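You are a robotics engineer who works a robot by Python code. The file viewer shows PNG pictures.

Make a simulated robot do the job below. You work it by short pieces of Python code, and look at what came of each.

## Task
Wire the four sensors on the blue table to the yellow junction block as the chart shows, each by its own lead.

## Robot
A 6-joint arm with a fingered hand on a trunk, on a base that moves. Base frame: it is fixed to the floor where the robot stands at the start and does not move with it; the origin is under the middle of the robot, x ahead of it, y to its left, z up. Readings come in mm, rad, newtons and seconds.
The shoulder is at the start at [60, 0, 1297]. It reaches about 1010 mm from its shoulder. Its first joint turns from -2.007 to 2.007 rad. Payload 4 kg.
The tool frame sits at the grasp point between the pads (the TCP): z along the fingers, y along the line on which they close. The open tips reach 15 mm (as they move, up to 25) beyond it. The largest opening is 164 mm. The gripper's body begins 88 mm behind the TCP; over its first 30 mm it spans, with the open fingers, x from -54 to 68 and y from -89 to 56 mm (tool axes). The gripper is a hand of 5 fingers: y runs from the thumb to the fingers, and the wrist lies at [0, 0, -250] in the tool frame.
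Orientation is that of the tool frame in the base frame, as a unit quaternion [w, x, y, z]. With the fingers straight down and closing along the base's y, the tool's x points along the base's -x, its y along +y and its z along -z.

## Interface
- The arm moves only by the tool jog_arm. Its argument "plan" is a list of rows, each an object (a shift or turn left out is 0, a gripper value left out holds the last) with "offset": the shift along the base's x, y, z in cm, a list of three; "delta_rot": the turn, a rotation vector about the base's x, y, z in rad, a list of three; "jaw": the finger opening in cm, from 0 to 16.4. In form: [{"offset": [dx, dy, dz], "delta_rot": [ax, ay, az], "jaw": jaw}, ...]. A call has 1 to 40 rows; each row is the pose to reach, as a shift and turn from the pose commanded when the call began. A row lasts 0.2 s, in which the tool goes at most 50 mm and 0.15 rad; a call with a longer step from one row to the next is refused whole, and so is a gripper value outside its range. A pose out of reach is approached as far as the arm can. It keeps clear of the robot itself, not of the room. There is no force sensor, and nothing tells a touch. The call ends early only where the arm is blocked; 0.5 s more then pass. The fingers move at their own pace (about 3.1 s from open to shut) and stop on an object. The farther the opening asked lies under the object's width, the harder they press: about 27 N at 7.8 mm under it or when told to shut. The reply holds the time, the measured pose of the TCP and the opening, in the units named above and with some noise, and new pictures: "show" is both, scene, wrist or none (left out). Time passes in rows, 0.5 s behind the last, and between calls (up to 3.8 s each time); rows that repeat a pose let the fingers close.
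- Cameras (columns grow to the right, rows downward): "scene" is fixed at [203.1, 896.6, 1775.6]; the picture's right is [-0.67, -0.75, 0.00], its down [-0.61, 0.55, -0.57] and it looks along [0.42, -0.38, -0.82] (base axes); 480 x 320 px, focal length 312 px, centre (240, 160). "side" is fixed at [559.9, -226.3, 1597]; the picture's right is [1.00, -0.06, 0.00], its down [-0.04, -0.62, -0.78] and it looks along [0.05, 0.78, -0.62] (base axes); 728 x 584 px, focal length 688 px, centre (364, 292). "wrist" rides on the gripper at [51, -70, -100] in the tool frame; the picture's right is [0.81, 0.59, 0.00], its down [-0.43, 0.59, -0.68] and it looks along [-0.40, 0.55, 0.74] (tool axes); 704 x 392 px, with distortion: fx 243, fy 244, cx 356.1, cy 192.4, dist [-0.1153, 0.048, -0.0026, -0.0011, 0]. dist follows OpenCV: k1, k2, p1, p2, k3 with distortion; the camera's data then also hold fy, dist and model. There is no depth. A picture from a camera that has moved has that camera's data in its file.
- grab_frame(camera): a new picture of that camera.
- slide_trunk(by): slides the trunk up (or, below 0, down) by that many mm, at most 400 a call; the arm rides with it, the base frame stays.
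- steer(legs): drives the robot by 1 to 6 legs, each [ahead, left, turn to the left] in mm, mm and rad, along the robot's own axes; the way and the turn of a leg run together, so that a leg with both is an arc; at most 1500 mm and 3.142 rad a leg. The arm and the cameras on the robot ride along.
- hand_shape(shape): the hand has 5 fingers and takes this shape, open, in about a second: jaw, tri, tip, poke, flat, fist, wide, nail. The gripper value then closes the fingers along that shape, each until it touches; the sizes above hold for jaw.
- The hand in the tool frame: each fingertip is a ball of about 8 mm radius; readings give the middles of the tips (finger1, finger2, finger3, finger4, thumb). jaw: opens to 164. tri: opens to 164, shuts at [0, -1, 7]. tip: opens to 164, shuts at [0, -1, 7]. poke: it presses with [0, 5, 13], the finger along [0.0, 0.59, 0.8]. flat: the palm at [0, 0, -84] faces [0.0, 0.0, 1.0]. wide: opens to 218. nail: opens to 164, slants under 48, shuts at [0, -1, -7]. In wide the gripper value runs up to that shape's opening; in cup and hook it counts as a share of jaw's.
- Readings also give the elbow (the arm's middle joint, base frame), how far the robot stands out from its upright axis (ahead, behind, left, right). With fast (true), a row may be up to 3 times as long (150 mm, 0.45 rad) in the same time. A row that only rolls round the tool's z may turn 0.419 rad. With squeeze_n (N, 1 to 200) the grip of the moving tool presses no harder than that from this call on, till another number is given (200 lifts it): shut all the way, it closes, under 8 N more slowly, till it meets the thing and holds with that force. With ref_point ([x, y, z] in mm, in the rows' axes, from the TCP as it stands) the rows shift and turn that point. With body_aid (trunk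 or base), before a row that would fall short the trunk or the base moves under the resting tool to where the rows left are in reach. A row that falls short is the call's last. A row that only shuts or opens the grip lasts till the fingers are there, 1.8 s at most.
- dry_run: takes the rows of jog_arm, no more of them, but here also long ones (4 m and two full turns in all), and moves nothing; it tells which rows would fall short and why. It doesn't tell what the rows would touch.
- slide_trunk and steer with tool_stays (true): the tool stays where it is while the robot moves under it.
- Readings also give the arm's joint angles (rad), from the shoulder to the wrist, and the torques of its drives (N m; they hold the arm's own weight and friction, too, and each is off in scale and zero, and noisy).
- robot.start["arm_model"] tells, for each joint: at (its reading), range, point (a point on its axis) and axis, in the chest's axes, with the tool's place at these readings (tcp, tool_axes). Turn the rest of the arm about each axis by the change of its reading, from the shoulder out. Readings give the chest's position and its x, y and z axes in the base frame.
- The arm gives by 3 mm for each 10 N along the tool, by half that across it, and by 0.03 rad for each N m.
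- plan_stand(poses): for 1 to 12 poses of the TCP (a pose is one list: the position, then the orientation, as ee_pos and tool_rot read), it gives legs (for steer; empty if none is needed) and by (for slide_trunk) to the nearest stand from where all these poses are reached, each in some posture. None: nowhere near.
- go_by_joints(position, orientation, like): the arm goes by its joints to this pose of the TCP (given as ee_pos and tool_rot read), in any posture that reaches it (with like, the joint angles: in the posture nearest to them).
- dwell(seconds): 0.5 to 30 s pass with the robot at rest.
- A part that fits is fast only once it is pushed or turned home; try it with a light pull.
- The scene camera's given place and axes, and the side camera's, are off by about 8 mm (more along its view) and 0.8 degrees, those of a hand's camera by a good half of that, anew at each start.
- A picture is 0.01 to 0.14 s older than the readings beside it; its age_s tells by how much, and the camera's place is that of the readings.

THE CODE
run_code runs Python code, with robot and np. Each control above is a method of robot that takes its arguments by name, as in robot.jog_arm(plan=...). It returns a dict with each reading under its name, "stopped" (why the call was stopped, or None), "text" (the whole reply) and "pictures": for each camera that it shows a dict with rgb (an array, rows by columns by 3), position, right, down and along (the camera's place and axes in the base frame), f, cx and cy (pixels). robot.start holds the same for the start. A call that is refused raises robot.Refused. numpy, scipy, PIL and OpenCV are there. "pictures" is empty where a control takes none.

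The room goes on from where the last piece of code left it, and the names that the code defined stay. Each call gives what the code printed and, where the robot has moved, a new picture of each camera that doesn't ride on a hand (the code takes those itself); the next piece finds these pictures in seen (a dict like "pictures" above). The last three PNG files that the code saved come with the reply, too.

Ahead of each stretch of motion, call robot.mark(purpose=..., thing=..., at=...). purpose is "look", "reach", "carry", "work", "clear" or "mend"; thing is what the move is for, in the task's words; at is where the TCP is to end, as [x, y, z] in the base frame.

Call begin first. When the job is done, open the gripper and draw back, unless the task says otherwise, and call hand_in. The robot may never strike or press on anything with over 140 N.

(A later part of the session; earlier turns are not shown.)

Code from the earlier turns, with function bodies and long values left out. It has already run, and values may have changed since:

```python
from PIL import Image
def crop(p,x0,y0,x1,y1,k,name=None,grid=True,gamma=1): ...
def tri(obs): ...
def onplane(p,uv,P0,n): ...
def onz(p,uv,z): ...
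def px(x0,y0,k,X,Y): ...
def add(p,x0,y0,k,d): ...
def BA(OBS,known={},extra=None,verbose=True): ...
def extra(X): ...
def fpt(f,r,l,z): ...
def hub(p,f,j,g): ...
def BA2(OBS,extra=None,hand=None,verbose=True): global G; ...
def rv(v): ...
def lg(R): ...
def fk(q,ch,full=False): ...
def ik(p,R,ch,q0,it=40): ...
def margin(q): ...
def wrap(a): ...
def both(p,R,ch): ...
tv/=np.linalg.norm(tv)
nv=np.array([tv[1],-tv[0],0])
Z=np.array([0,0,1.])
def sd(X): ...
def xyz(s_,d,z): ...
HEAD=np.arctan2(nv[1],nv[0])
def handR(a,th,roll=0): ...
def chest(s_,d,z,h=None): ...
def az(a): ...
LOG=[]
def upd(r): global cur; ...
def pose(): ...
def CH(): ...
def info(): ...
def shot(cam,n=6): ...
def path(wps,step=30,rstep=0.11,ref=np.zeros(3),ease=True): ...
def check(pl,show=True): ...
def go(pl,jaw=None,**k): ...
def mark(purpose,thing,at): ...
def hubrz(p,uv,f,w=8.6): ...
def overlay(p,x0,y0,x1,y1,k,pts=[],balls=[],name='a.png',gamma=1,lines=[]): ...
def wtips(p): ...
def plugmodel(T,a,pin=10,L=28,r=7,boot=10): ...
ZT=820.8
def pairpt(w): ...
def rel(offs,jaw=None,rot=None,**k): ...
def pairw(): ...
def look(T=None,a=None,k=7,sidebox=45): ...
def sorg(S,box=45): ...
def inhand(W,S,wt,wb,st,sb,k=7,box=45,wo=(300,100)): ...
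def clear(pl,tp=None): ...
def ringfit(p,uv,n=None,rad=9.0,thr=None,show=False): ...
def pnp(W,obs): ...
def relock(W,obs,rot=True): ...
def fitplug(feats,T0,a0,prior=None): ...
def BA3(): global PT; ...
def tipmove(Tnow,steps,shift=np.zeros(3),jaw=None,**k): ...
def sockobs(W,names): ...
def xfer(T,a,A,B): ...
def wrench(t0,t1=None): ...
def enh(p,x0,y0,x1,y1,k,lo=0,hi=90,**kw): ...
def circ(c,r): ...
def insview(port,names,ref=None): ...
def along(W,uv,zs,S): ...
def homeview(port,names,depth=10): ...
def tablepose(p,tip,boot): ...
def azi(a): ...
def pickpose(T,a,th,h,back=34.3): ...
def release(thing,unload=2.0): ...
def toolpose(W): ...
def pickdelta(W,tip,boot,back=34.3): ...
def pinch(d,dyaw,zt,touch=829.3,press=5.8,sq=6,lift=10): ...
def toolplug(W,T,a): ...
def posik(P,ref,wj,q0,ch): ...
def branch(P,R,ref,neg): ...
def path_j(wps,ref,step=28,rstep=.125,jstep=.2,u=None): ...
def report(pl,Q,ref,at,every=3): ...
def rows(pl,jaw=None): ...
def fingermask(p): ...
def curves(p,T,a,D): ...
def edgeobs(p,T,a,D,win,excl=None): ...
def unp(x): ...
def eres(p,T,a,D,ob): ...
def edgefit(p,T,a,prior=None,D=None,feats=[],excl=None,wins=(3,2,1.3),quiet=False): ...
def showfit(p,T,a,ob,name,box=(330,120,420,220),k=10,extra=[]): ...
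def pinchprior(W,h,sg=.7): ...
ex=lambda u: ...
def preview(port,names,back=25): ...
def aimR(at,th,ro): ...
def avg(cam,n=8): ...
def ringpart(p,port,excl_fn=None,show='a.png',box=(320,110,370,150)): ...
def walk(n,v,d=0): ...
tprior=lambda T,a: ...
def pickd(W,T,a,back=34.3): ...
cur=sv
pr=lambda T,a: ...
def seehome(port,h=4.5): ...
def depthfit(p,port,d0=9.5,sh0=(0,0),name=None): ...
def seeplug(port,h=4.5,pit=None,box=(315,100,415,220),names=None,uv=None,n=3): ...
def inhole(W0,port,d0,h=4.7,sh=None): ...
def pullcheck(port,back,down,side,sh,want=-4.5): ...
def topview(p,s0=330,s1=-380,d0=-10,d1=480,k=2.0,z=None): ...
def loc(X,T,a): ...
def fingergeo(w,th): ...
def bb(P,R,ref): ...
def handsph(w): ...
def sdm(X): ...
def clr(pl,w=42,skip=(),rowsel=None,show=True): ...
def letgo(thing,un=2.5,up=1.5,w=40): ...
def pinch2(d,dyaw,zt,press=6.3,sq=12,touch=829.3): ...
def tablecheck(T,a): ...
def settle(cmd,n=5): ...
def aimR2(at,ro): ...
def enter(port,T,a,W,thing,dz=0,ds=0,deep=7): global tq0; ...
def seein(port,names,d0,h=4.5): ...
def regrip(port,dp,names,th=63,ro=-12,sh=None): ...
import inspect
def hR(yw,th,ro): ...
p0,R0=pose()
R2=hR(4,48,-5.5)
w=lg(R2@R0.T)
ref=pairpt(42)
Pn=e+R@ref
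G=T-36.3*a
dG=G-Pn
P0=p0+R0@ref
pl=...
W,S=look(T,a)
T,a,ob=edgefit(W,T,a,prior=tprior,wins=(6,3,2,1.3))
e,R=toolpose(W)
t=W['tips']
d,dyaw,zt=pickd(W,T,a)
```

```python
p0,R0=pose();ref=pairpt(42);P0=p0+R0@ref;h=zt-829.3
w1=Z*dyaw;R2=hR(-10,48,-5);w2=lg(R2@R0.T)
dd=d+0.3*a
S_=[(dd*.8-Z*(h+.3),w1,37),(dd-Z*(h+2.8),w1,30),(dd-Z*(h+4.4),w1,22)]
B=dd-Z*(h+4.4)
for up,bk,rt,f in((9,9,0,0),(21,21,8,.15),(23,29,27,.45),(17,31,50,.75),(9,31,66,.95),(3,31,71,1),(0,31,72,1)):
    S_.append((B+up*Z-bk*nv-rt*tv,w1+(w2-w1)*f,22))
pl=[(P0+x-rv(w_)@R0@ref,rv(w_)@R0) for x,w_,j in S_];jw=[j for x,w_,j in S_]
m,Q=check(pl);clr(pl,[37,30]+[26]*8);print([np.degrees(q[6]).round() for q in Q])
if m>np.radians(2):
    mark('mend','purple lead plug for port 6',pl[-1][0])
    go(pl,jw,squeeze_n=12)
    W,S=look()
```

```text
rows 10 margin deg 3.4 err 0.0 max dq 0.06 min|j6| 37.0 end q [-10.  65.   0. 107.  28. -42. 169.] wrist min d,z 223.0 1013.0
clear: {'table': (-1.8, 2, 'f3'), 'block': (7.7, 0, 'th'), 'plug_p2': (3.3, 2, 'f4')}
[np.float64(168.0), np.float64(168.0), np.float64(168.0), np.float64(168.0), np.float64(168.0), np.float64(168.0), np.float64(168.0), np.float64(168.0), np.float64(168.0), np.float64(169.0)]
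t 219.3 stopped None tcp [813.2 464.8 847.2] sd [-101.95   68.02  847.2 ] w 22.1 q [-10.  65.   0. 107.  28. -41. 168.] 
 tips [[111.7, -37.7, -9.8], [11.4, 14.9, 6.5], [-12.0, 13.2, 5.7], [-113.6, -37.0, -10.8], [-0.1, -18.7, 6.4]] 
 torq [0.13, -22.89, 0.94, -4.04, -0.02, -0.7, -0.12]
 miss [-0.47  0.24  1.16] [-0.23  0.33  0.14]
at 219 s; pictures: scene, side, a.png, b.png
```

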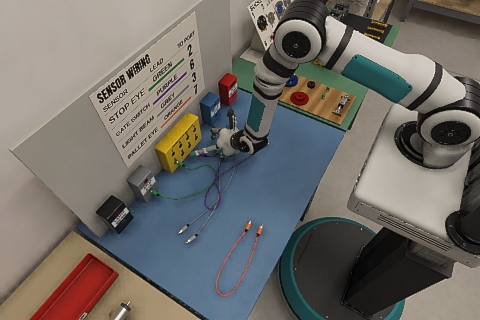

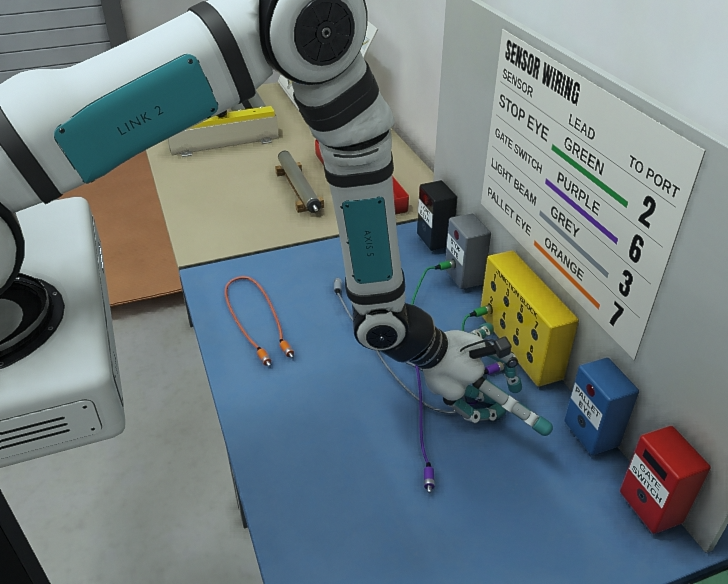

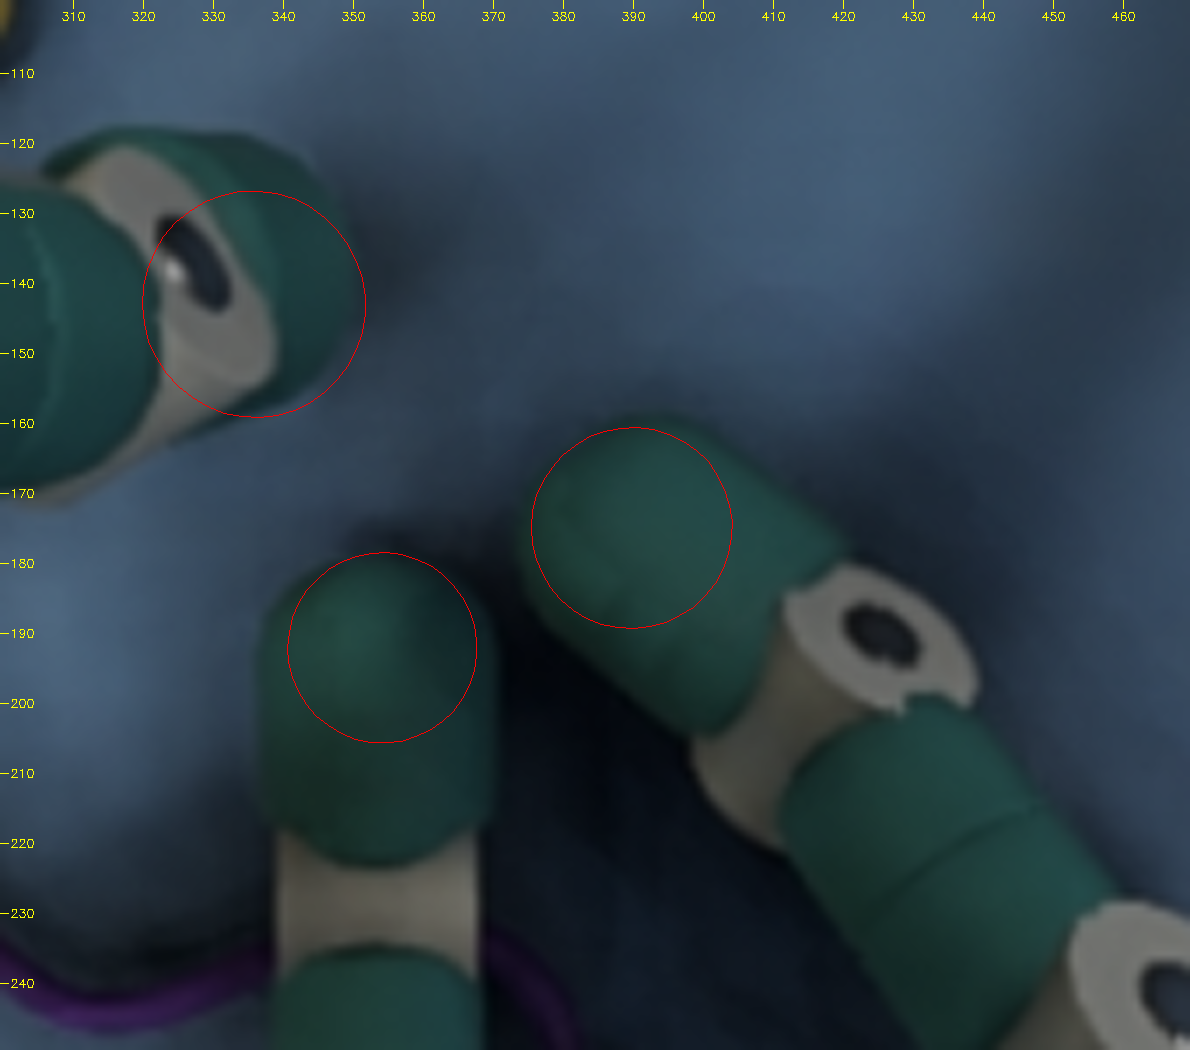

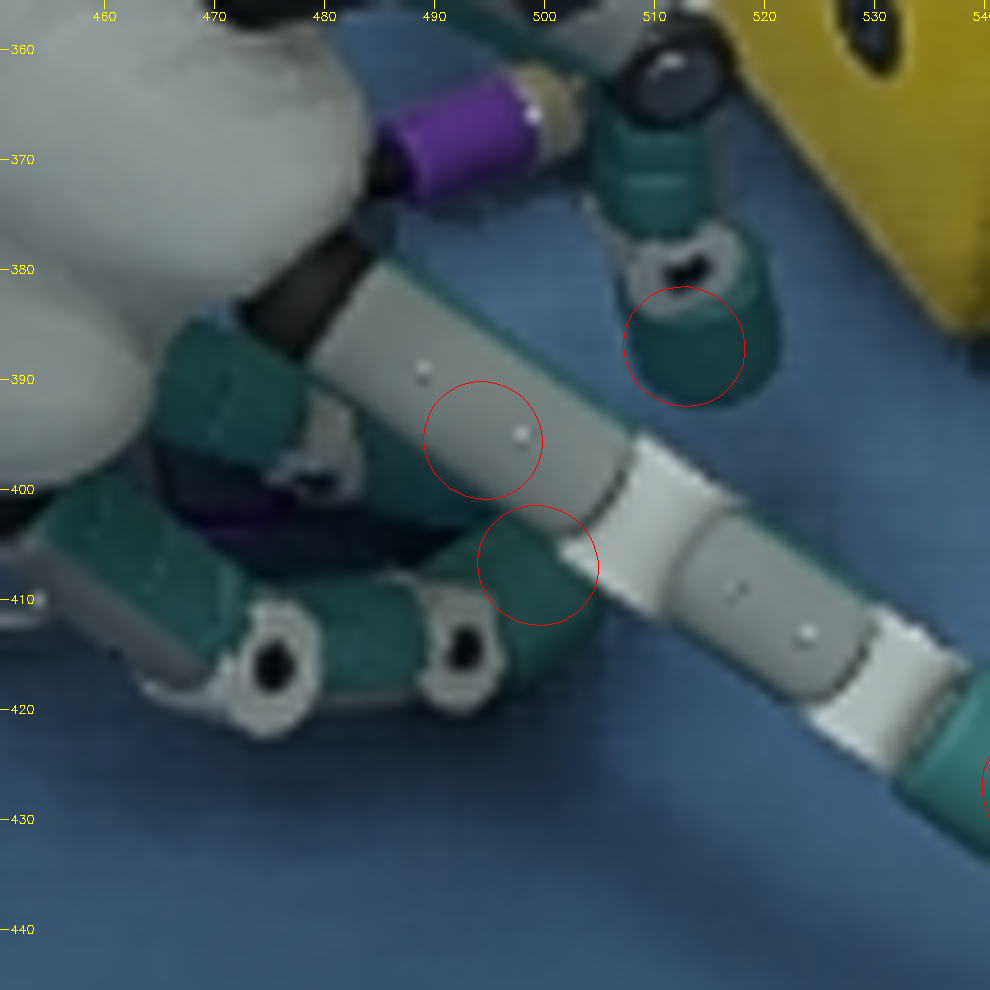

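```python
Image.fromarray(topview(W,s0=100,s1=-160,d0=-10,d1=170,k=4.5,z=ZT+6)).save('a.png')
Image.fromarray(crop(W,180,120,420,330,5,gamma=.7)).save('b.png')
```

```text
at 219 s; pictures: a.png, b.png
```

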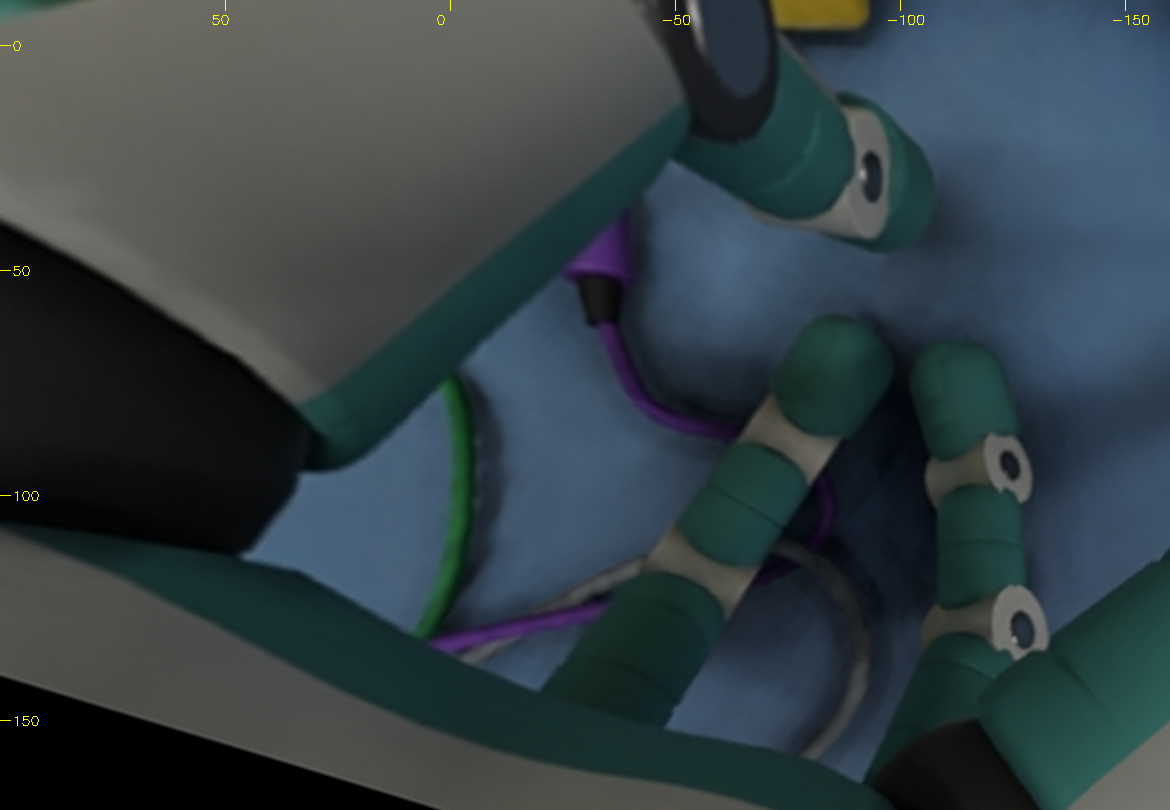

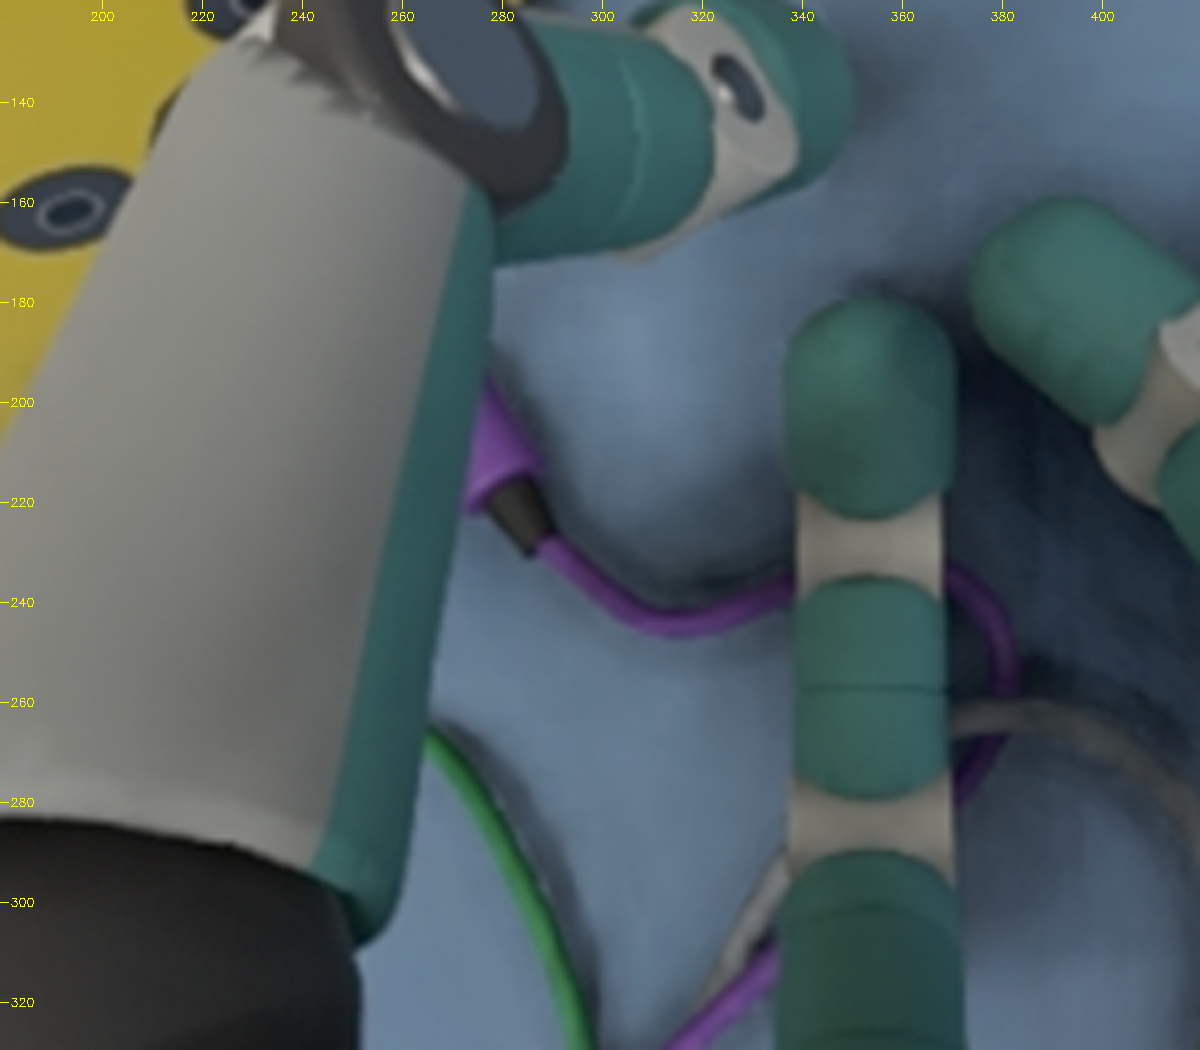

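```python
a=rv(Z*np.radians(4))@nv;T=xyz(-33.5,61.5,ZT+6.8)+47.5*a
T,a,ob=edgefit(S,T,a,prior=tprior,wins=(2.5,1.5,1))
ref=pairpt(22);G=T-29*a;G[2]=846
R1=hR(3.5,50,-6);p0,R0=pose();P0=p0+R0@ref
Rm=rv(lg(R1@R0.T)*.4)@R0
pl=path([(P0+Z*20+12*tv,Rm),(G+Z*8-22*tv-16*nv,R1),(G,R1)],step=20,rstep=.08,ref=ref)
m,Q=check(pl);clr(pl,22);print([np.degrees(q[6]).round() for q in Q])
if m>np.radians(2):
    mark('mend','purple lead plug for port 6',pl[-1][0])
    go(pl,None,squeeze_n=1)
    W,S=look(T,a)
```

```text
fit: tip [-30.96  15.68 827.6 ] yaw 6.3 pitch -0.0 n 54 rms 0.06 sig [0.28 0.46 0.1 ] [0.97 0.17]
rows 6 margin deg 2.7 err 0.0 max dq 0.08 min|j6| 40.0 end q [-13.  65.   0. 105.  18. -40. 168.] wrist min d,z 232.0 1022.0
clear: {'table': (9.4, 0, 'f3'), 'block': (15.9, 5, 'th'), 'blue': (23.9, 4, 'f1'), 'plug_p2': (13.2, 4, 'f4')}
[np.float64(168.0), np.float64(169.0), np.float64(169.0), np.float64(169.0), np.float64(168.0), np.float64(168.0)]
t 220.8 stopped None tcp [820.8 540.8 862.6] sd [-31.47  38.59 862.6 ] w 22.1 q [-13.  65.   0. 104.  18. -40. 168.] 
 tips [[111.7, -37.7, -9.8], [11.4, 14.9, 6.5], [-10.1, 16.0, 6.8], [-113.6, -37.0, -10.8], [-0.1, -18.7, 6.4]] 
 torq [-0.99, -25.17, 0.76, -4.6, -0.09, -1.11, -0.08]
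 miss [0.86 1.01 0.73] [-0.19 -0.17 -0.1 ]
at 221 s; pictures: scene, side, a.png, b.png
```

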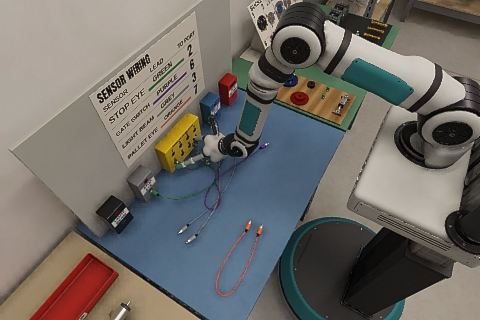

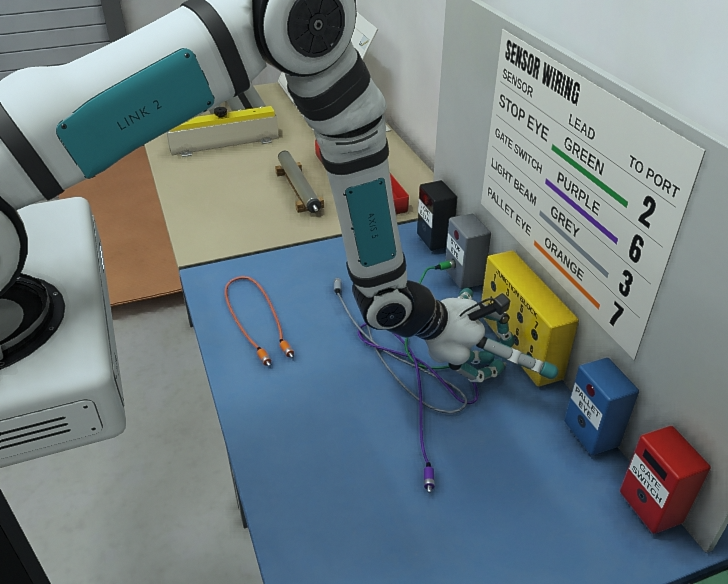

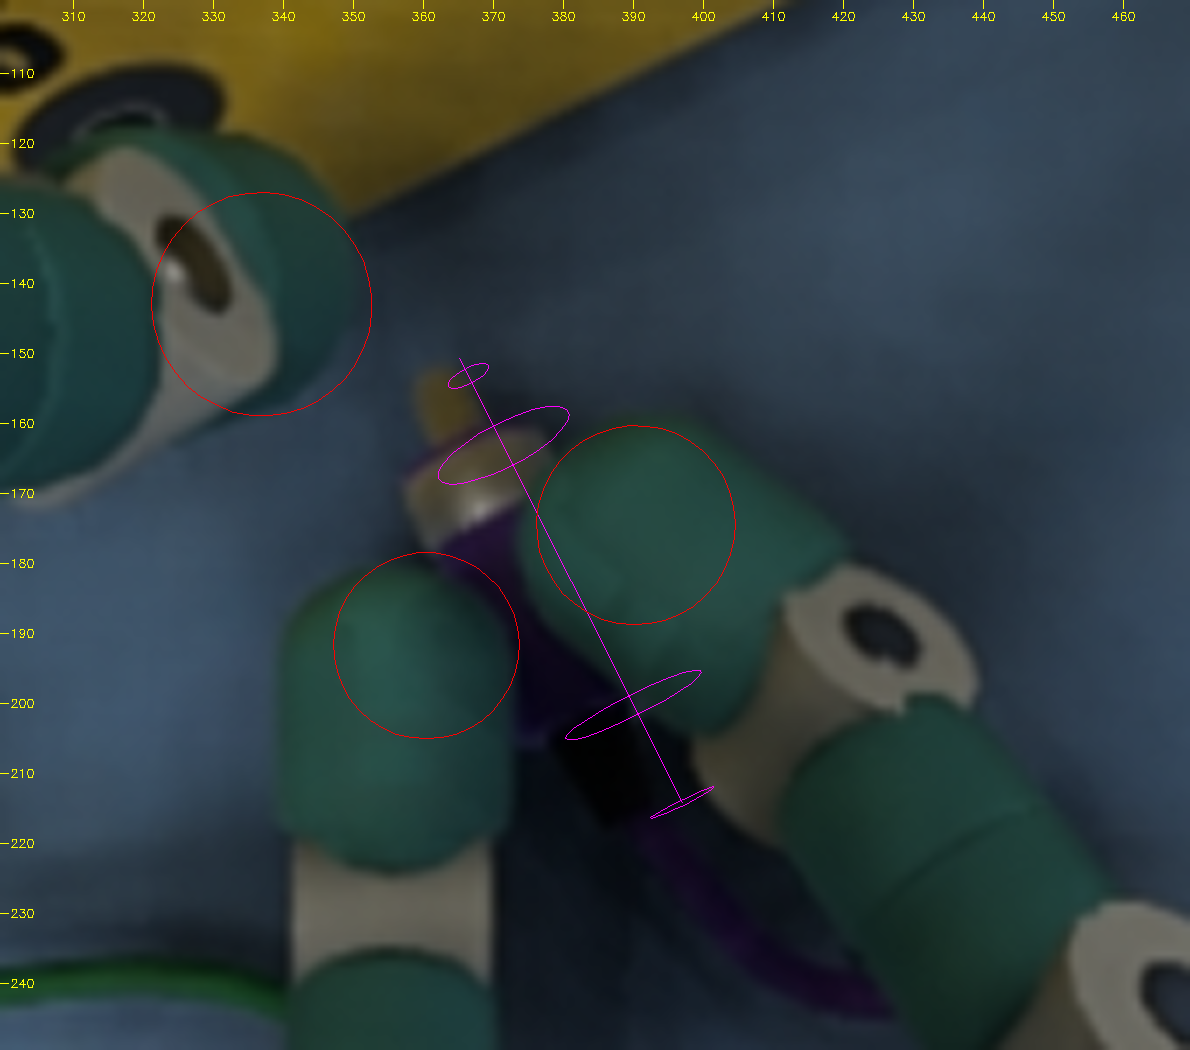

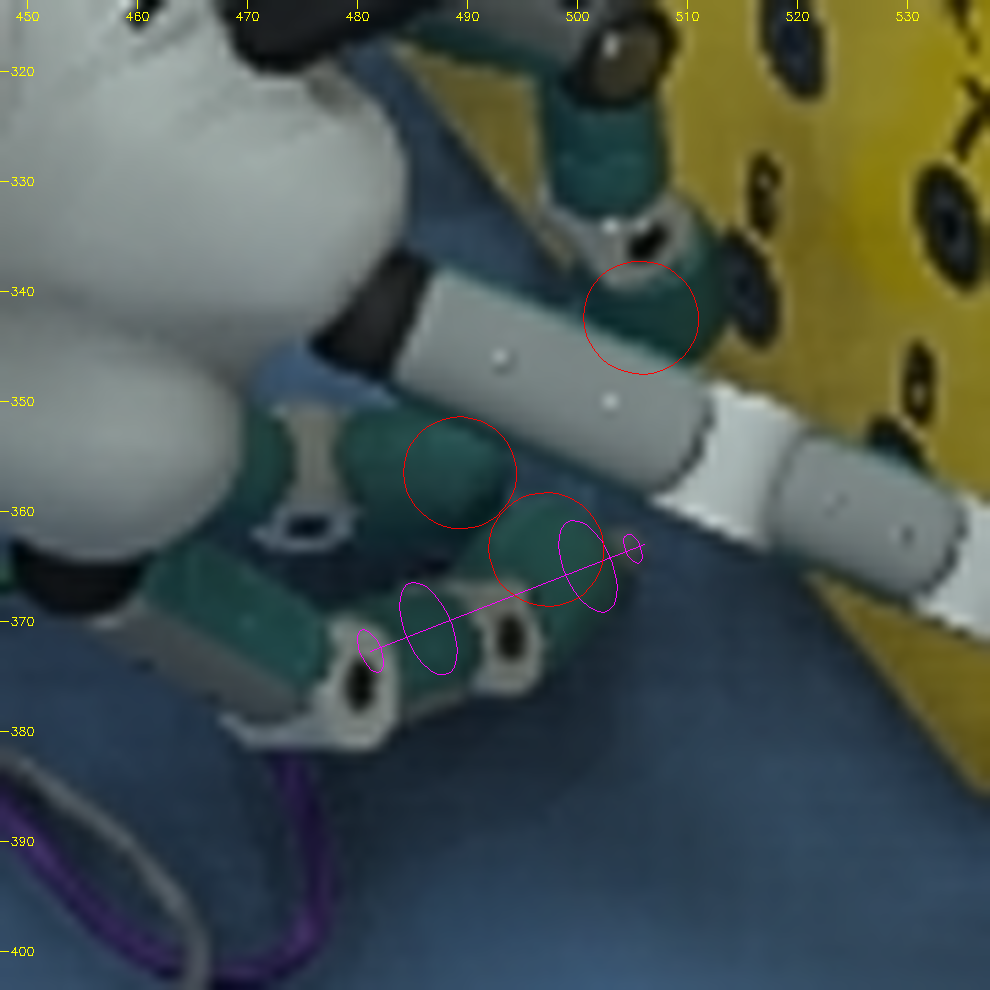

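```python
T,a=tablepose(W,(361,152.5),(390,215.5));T,a,ob=edgefit(W,T,a,prior=tprior,wins=(2,1.5,1.3))
e,R=toolpose(W);Pn=e+R@ref;p0,R0=pose();P0=p0+R0@ref
G=T-28*a+0.8*tv;dG=G-Pn;dG[2]=833.2-(Pn[2]+P0[2])/2;print(sd(Pn),dG@tv,dG@nv,dG[2])
R2=hR(-5,50,-5);w2=lg(R2@R0.T)
S_=[(dG*[1,1,.45],0),(dG*[1,1,.85],0),(dG,0)]+[(dG-31*f*nv-11*f*f*tv,f) for f in(.15,.42,.7,.9,1)]
pl=[(P0+x-rv(w2*f)@R0@ref,rv(w2*f)@R0) for x,f in S_]
m,Q=check(pl);clr(pl,22);print([np.degrees(q[6]).round() for q in Q])
if m>np.radians(2):
    mark('mend','purple lead plug for port 6',pl[-1][0]);tq0=np.array(cur['joint torques'])
    go(pl,None);wrench(tq0)
    W,S=look(T,a)
```

```text
tip [-27.83  15.26 827.8 ] len 47.2 az rel 4.7
fit: tip [-26.85  15.49 827.61] yaw 5.1 pitch 0.0 n 32 rms 0.36 sig [0.13 0.24 0.1 ] [0.43 0.17]
[-32.13  43.23 847.98] 3.5711861621641257 -0.1489609567262612 -14.154178084491377
rows 8 margin deg 3.1 err 0.0 max dq 0.05 min|j6| 40.0 end q [-16.  66.   0. 107.  29. -44. 169.] wrist min d,z 231.0 1008.0
clear: {'table': (1.6, 2, 'f3'), 'block': (15.0, 2, 'th'), 'plug_p2': (3.9, 7, 'f4')}
[np.float64(167.0), np.float64(167.0), np.float64(168.0), np.float64(168.0), np.float64(168.0), np.float64(168.0), np.float64(169.0), np.float64(169.0)]
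t 222.8 stopped None tcp [794.9 523.4 847.5] sd [-40.56  68.44 847.5 ] w 22.1 q [-16.  66.   0. 107.  28. -44. 170.] 
 tips [[111.7, -37.7, -9.8], [12.1, 15.6, 7.5], [-11.5, 14.9, 5.7], [-113.6, -37.0, -10.8], [-0.1, -18.7, 6.4]] 
 torq [-0.95, -21.84, 0.77, -2.86, 0.17, -0.52, -0.14]
 miss [ 1.19 -0.27 -0.97] [ 0.13 -0.46  0.31]
force by hand: push -2.2 left -0.9 up -1.9
at 223 s; pictures: scene, side, a.png, b.png
```

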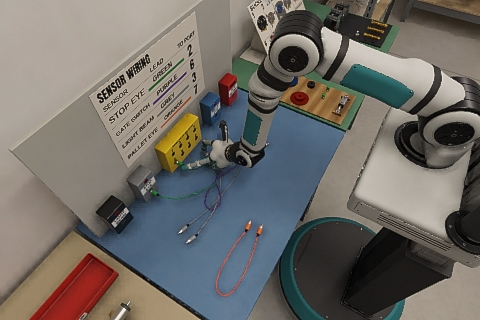

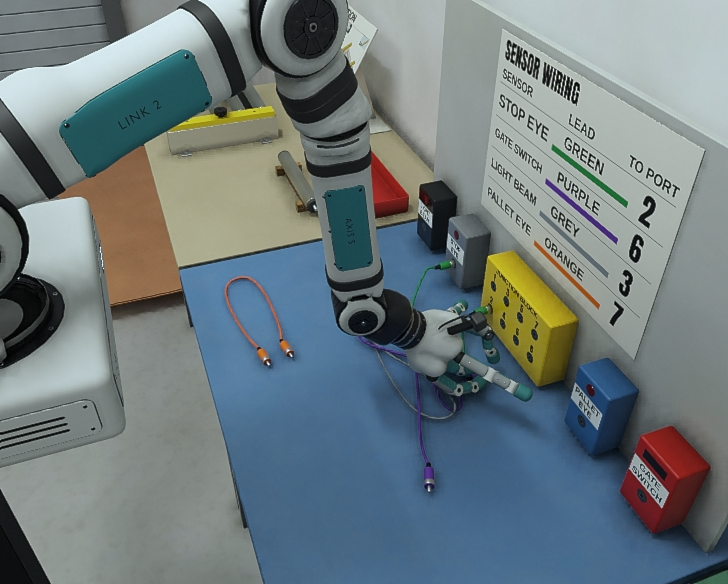

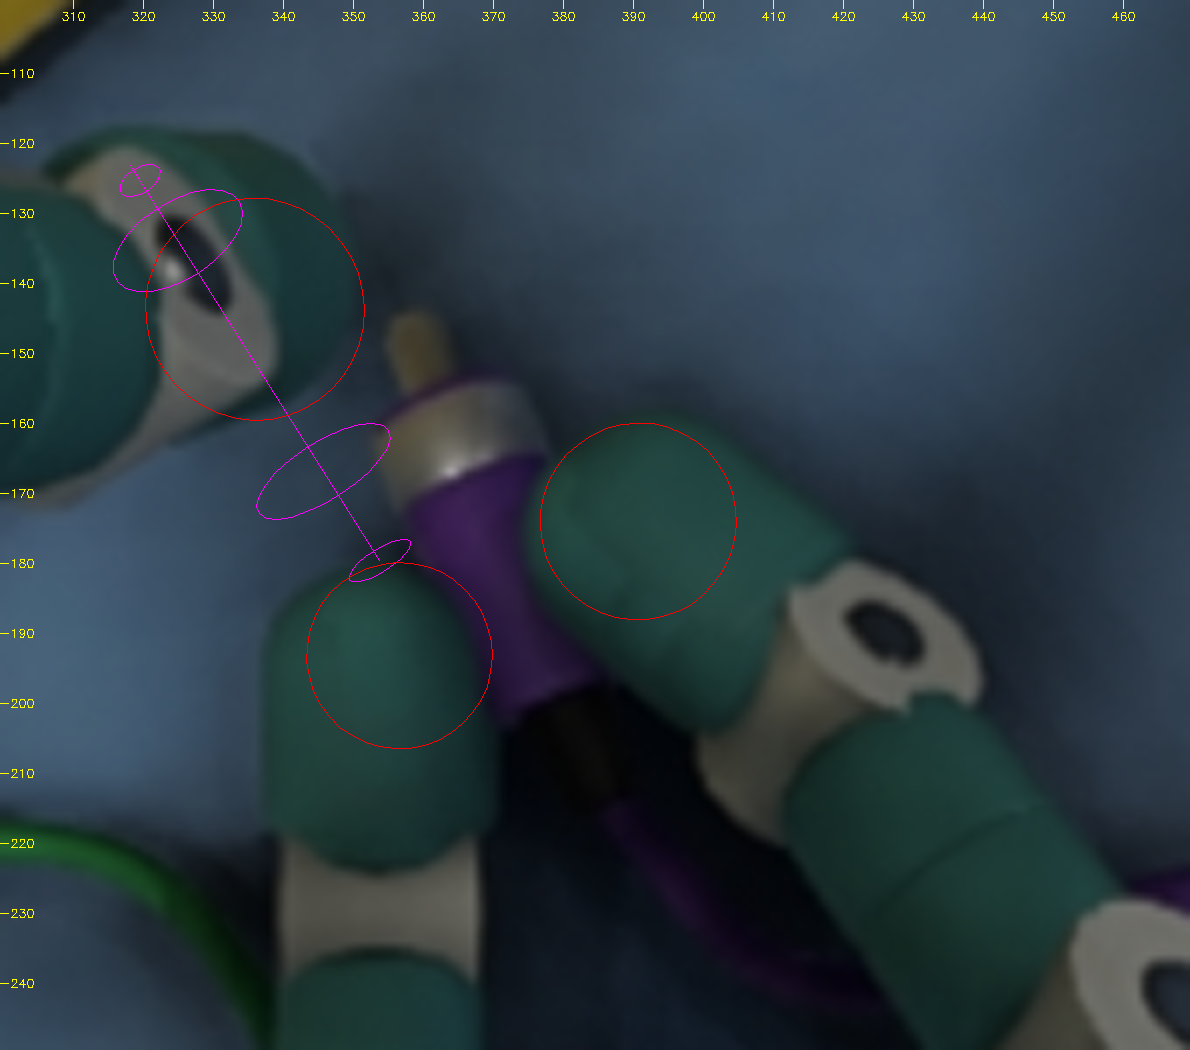

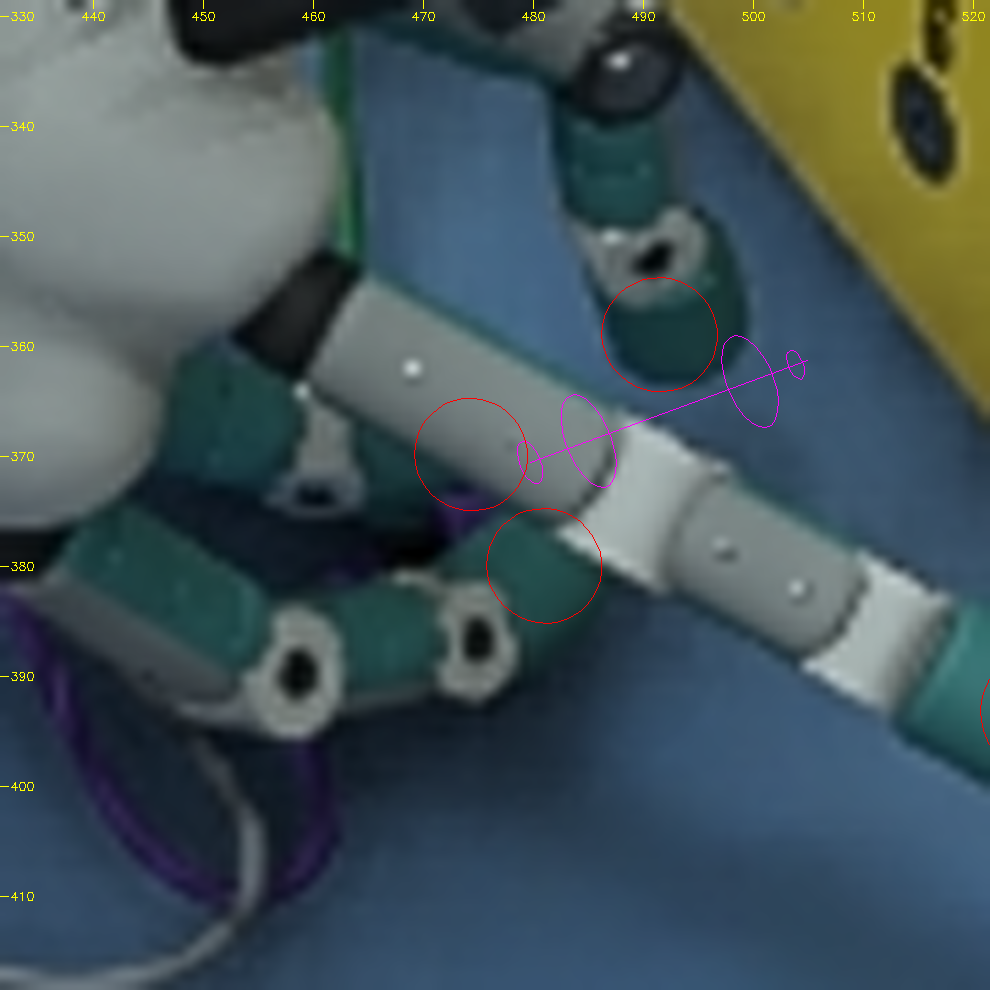

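```python
T,a=tablepose(W,(358,144),(386,213));T,a,ob=edgefit(W,T,a,prior=tprior,wins=(2,1.5,1.3))
toolplug(W,T,a)
Image.fromarray(topview(W,s0=100,s1=-160,d0=-10,d1=170,k=4.5,z=ZT+3)).save('a.png')
Image.fromarray(crop(S,420,280,520,380,10,gamma=.7)).save('b.png')
yw=np.degrees(wrap(azi(a)-HEAD))
for bk in(0,10):
    R=hR(yw,49,-5.5);P=T-36.3*a-bk*nv;P[2]=829.3-6.5;e=P-R@pairpt(42)
    print(bb(e,R,np.zeros(3))[1],[sd(e+R@np.array(x)).round() for x in([-113,-37,-10],[-102,-33,-2],[-89,-29,5])])
```

```text
tip [-44.47  44.42 827.8 ] len 46.4 az rel -6.0
fit: tip [-43.66  44.87 827.63] yaw -5.5 pitch 0.0 n 42 rms 0.32 sig [0.09 0.26 0.11] [0.39 0.17]
tip in tool [-0.24  1.66 32.24] theta 50.5 yaw 0.7 pinch behind tip 28.4 pair above axis 5.8 lat 0.9
[-17, 66, 106, 31, -43, 168] [array([ 75.,  43., 868.]), array([ 63.,  40., 861.]), array([ 49.,  39., 855.])]
[-17, 66, 108, 31, -44, 168] [array([ 75.,  53., 868.]), array([ 63.,  50., 861.]), array([ 49.,  49., 855.])]
at 223 s; pictures: a.png, b.png
```

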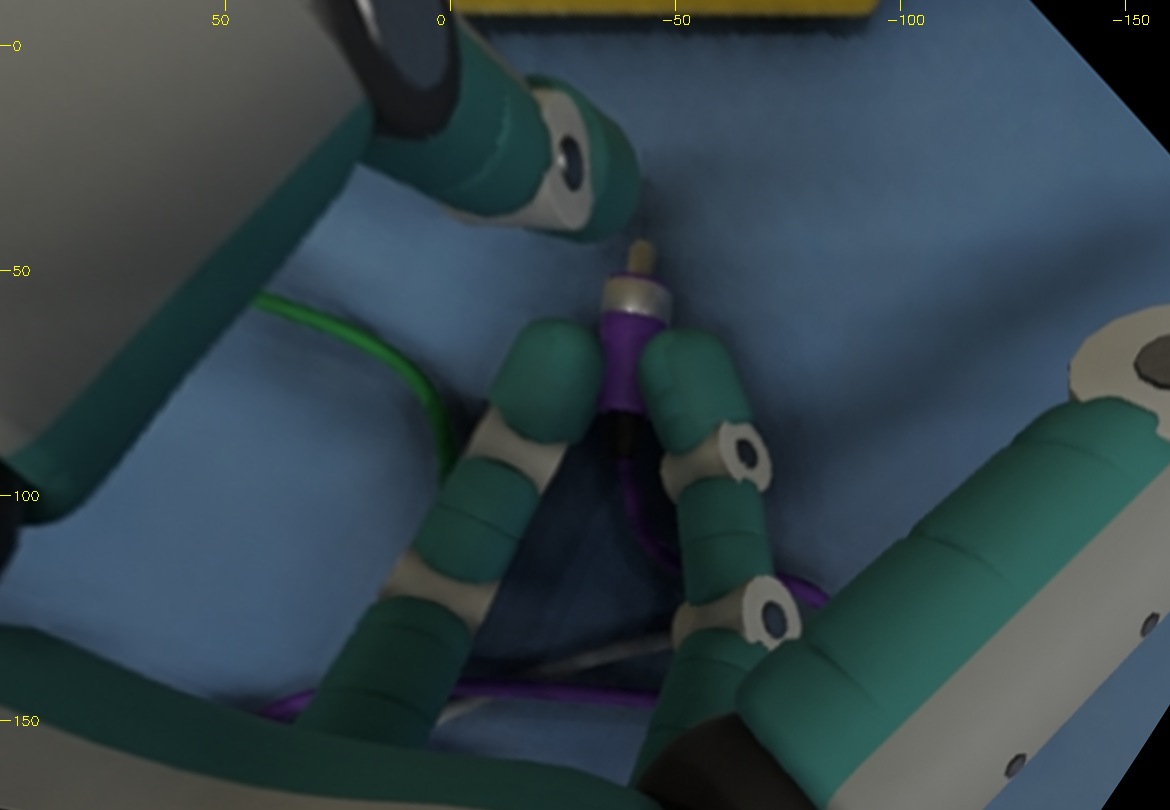

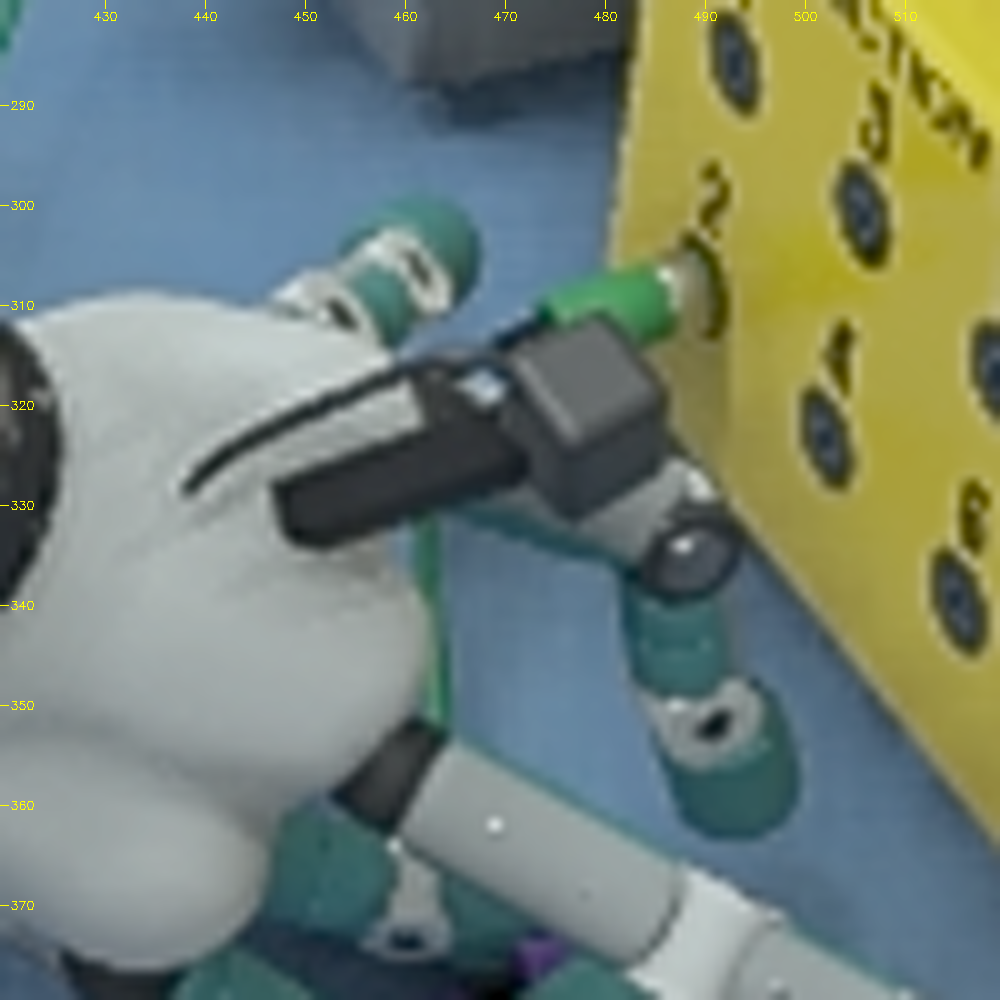

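```python
p0,R0=pose();ref=pairpt(22);P0=p0+R0@ref
R2=hR(-5.5,49.5,-5.5);w2=lg(R2@R0.T)
S_=[(-5*nv-.5*tv,.3,22),(-13*nv-1.5*tv,.7,22),(-19*nv-2*tv,1,22),(-19*nv-2*tv+3.5*Z,1,29),(-19.5*nv-2*tv+7*Z,1,37),(-20.5*nv-2*tv+8.5*Z,1,42)]
pl=[(P0+x-rv(w2*f)@R0@ref,rv(w2*f)@R0) for x,f,j in S_];jw=[j for x,f,j in S_]
m,Q=check(pl);clr(pl,jw);print([np.degrees(q[6]).round() for q in Q])
if m>np.radians(1.5):
    mark('mend','purple lead plug for port 6',pl[-1][0])
    go(pl,jw)
    T=T-19*nv-2*tv
    W,S=look(T,a)
    T,a,ob=edgefit(W,T,a,prior=tprior,wins=(6,3,2,1.3))
    d,dyaw,zt=pickd(W,T,a)
```

```text
rows 6 margin deg 2.6 err 0.0 max dq 0.02 min|j6| 45.0 end q [-17.  64.   0. 111.  30. -45. 169.] wrist min d,z 263.0 1007.0
clear: {'table': (0.7, 2, 'f3'), 'plug_p2': (6.1, 0, 'f4')}
[np.float64(169.0), np.float64(169.0), np.float64(169.0), np.float64(169.0), np.float64(169.0), np.float64(169.0)]
t 224.5 stopped None tcp [775.5 515.3 854.1] sd [-42.65  89.36 854.1 ] w 44.3 q [-17.  64.   0. 111.  29. -45. 170.] 
 tips [[111.7, -37.7, -9.8], [18.3, 27.0, 7.1], [-17.1, 26.2, 6.6], [-113.6, -37.0, -10.8], [0.1, -28.5, 7.5]] 
 torq [-0.93, -23.56, 0.74, -3.77, -0.18, -0.92, -0.1]
 miss [-0.65 -0.34 -1.8 ] [0.28 0.46 0.11]
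fit: tip [-43.19  67.27 827.65] yaw 0.0 pitch -0.0 n 53 rms 0.19 sig [0.08 0.16 0.11] [0.32 0.17]
shift along -3.7 left -0.1 yaw 5.0 pair z 833.2 834.2
at 225 s; pictures: scene, side, a.png, b.png
```

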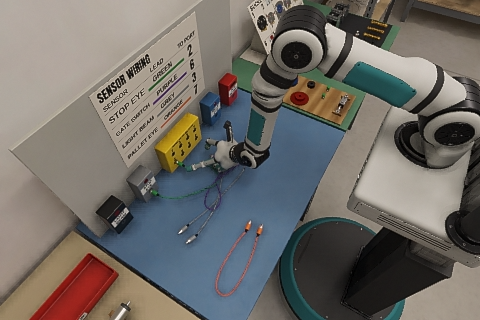

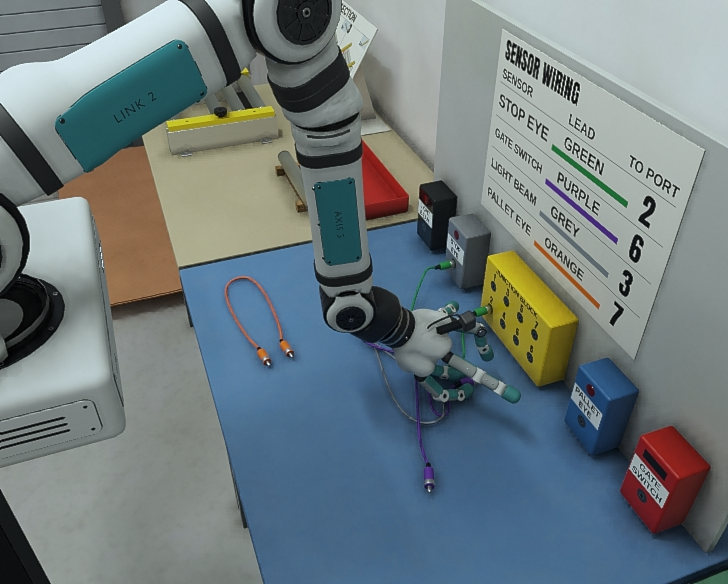

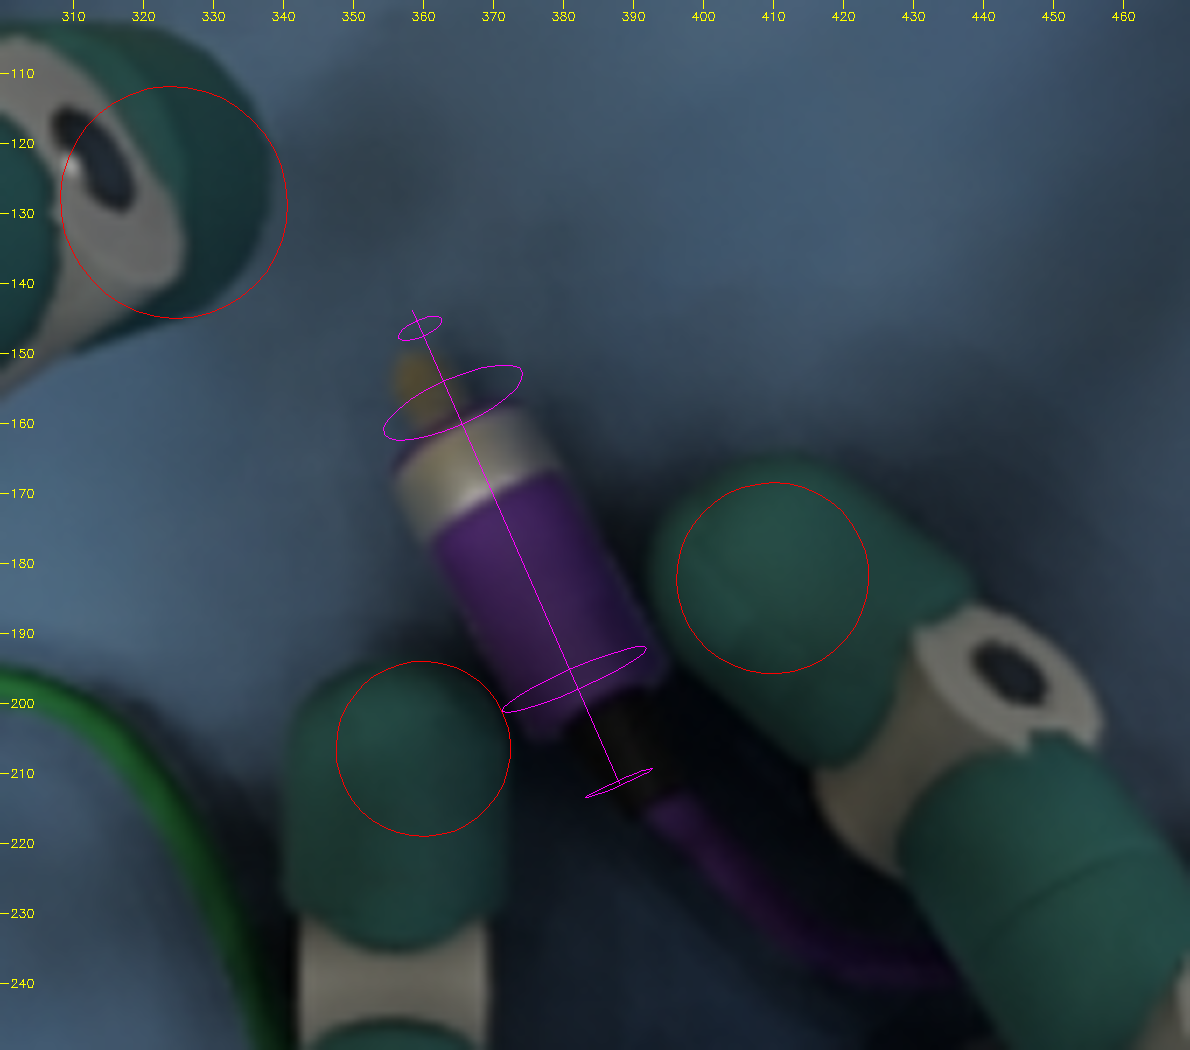

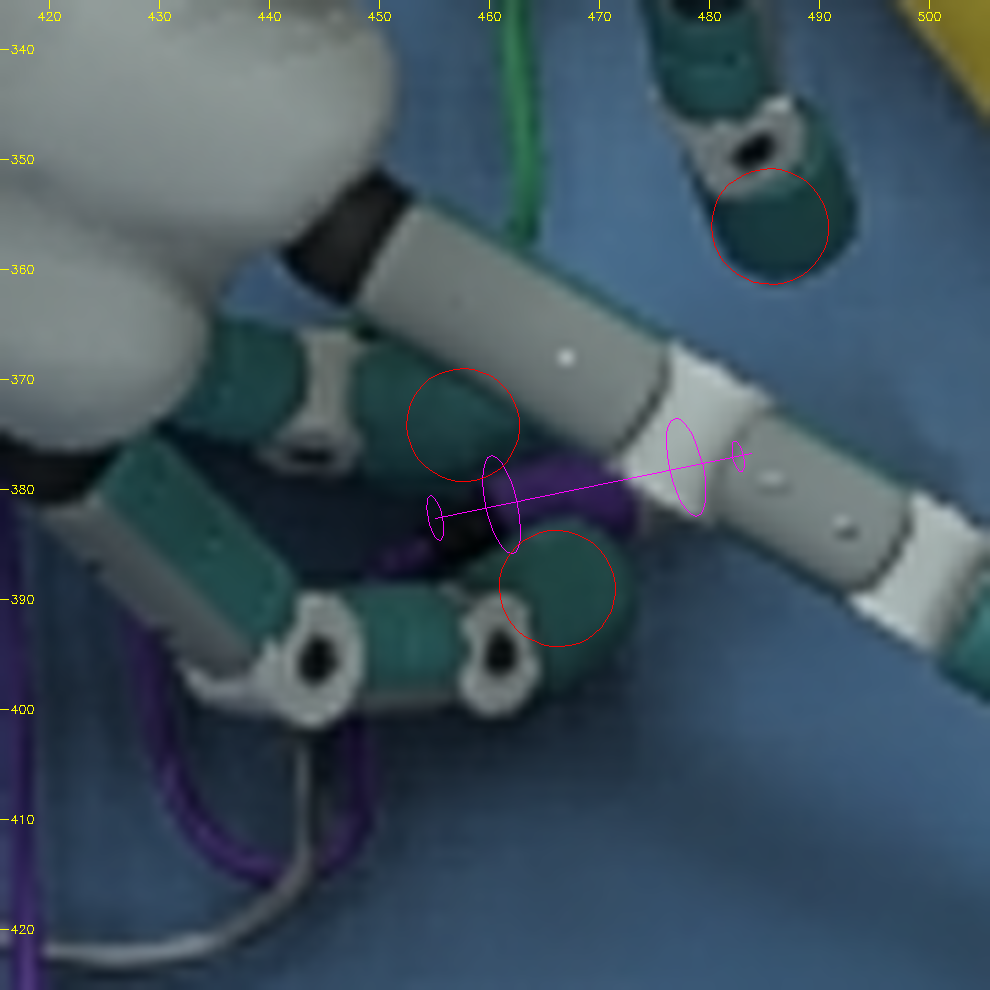

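```python
def pinch3(d,w,zt,press=6.3,sq=12,touch=829.3):
    h=zt-touch;e,R=pose();C=e+R@pairpt(42)
    dz=[h*.45,h-1.5,h+1.6,h+3.4,h+4.8,h+press-.6,h+press];jw=[42,42,37,31,26,21,16]
    ex=(press-6.3)*np.array([0,0,.6,1,1,0,0])
    st=[(d-Z*(z_+x_),w) for z_,x_ in zip(dz,ex)]
    if h<6: st=st[1:];jw=jw[1:]
    tipmove(C,st,jaw=jw,squeeze_n=sq)
    for i in range(4):
        upd(robot.dwell(seconds=0.6));t=np.array(cur['fingertips'])
        if t[0,0]>109 and t[4,1]<-14.5 and t[1,1]>11 and t[2,1]>11: break
    info();print('pair',sd(pairw()))
p0,R0=pose();R2=hR(-1,49,-6.5);w2=lg(R2@R0.T)
P=p0+R0@pairpt(42)+d;P[2]=822
print(bb(P,R2,pairpt(42)))
q7=bb(P,R2,pairpt(42))[1][5]
if q7<=170:
    mark('reach','purple lead plug for port 6',P-R2@pairpt(42))
    pinch3(d,w2,zt,press=7.3)
    W1,T1,a1=tablecheck(T,a)
```

```text
[[-16, 65, 111, -156, 46, -11], [-16, 65, 111, 24, -46, 169]]
t 227.7 stopped None tcp [772.  514.6 845.7] sd [-42.3   92.91 845.7 ] w 16.5 q [-16.  65.   0. 111.  25. -46. 169.] 
 tips [[100.3, -31.2, 0.1], [7.2, 6.1, 2.0], [-6.6, 4.5, 2.1], [-89.4, -29.5, 5.1], [0.1, -7.5, 1.2]] 
 torq [-0.71, -22.02, 0.94, -2.91, 0.02, -0.5, -0.07]
t 229.0 stopped None tcp [773.5 515.2 846.4] sd [-42.16  91.3  846.4 ] w 16.9 q [-16.  65.   0. 111.  25. -46. 169.] 
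 tips [[112.1, -37.1, -10.3], [13.2, 13.6, 8.5], [-10.9, 15.4, 7.0], [-110.6, -36.4, -8.4], [0.0, -16.5, 4.9]] 
 torq [-1.71, -18.45, 0.84, -2.0, -0.18, 0.35, -0.12]
pair [-45.16  94.95 830.61]
fit: tip [-49.3   62.72 827.57] yaw -4.9 pitch 0.0 n 44 rms 0.43 sig [0.1  0.19 0.11] [0.37 0.18]
tip in tool [ 2.75 -4.38 35.49] theta 49.7 yaw 3.3 pinch behind tip 33.4 pair above axis 3.6 lat 0.3
pic-reading [-0.64 -1.48  0.51]
at 229 s; pictures: scene, side, a.png, b.png
```

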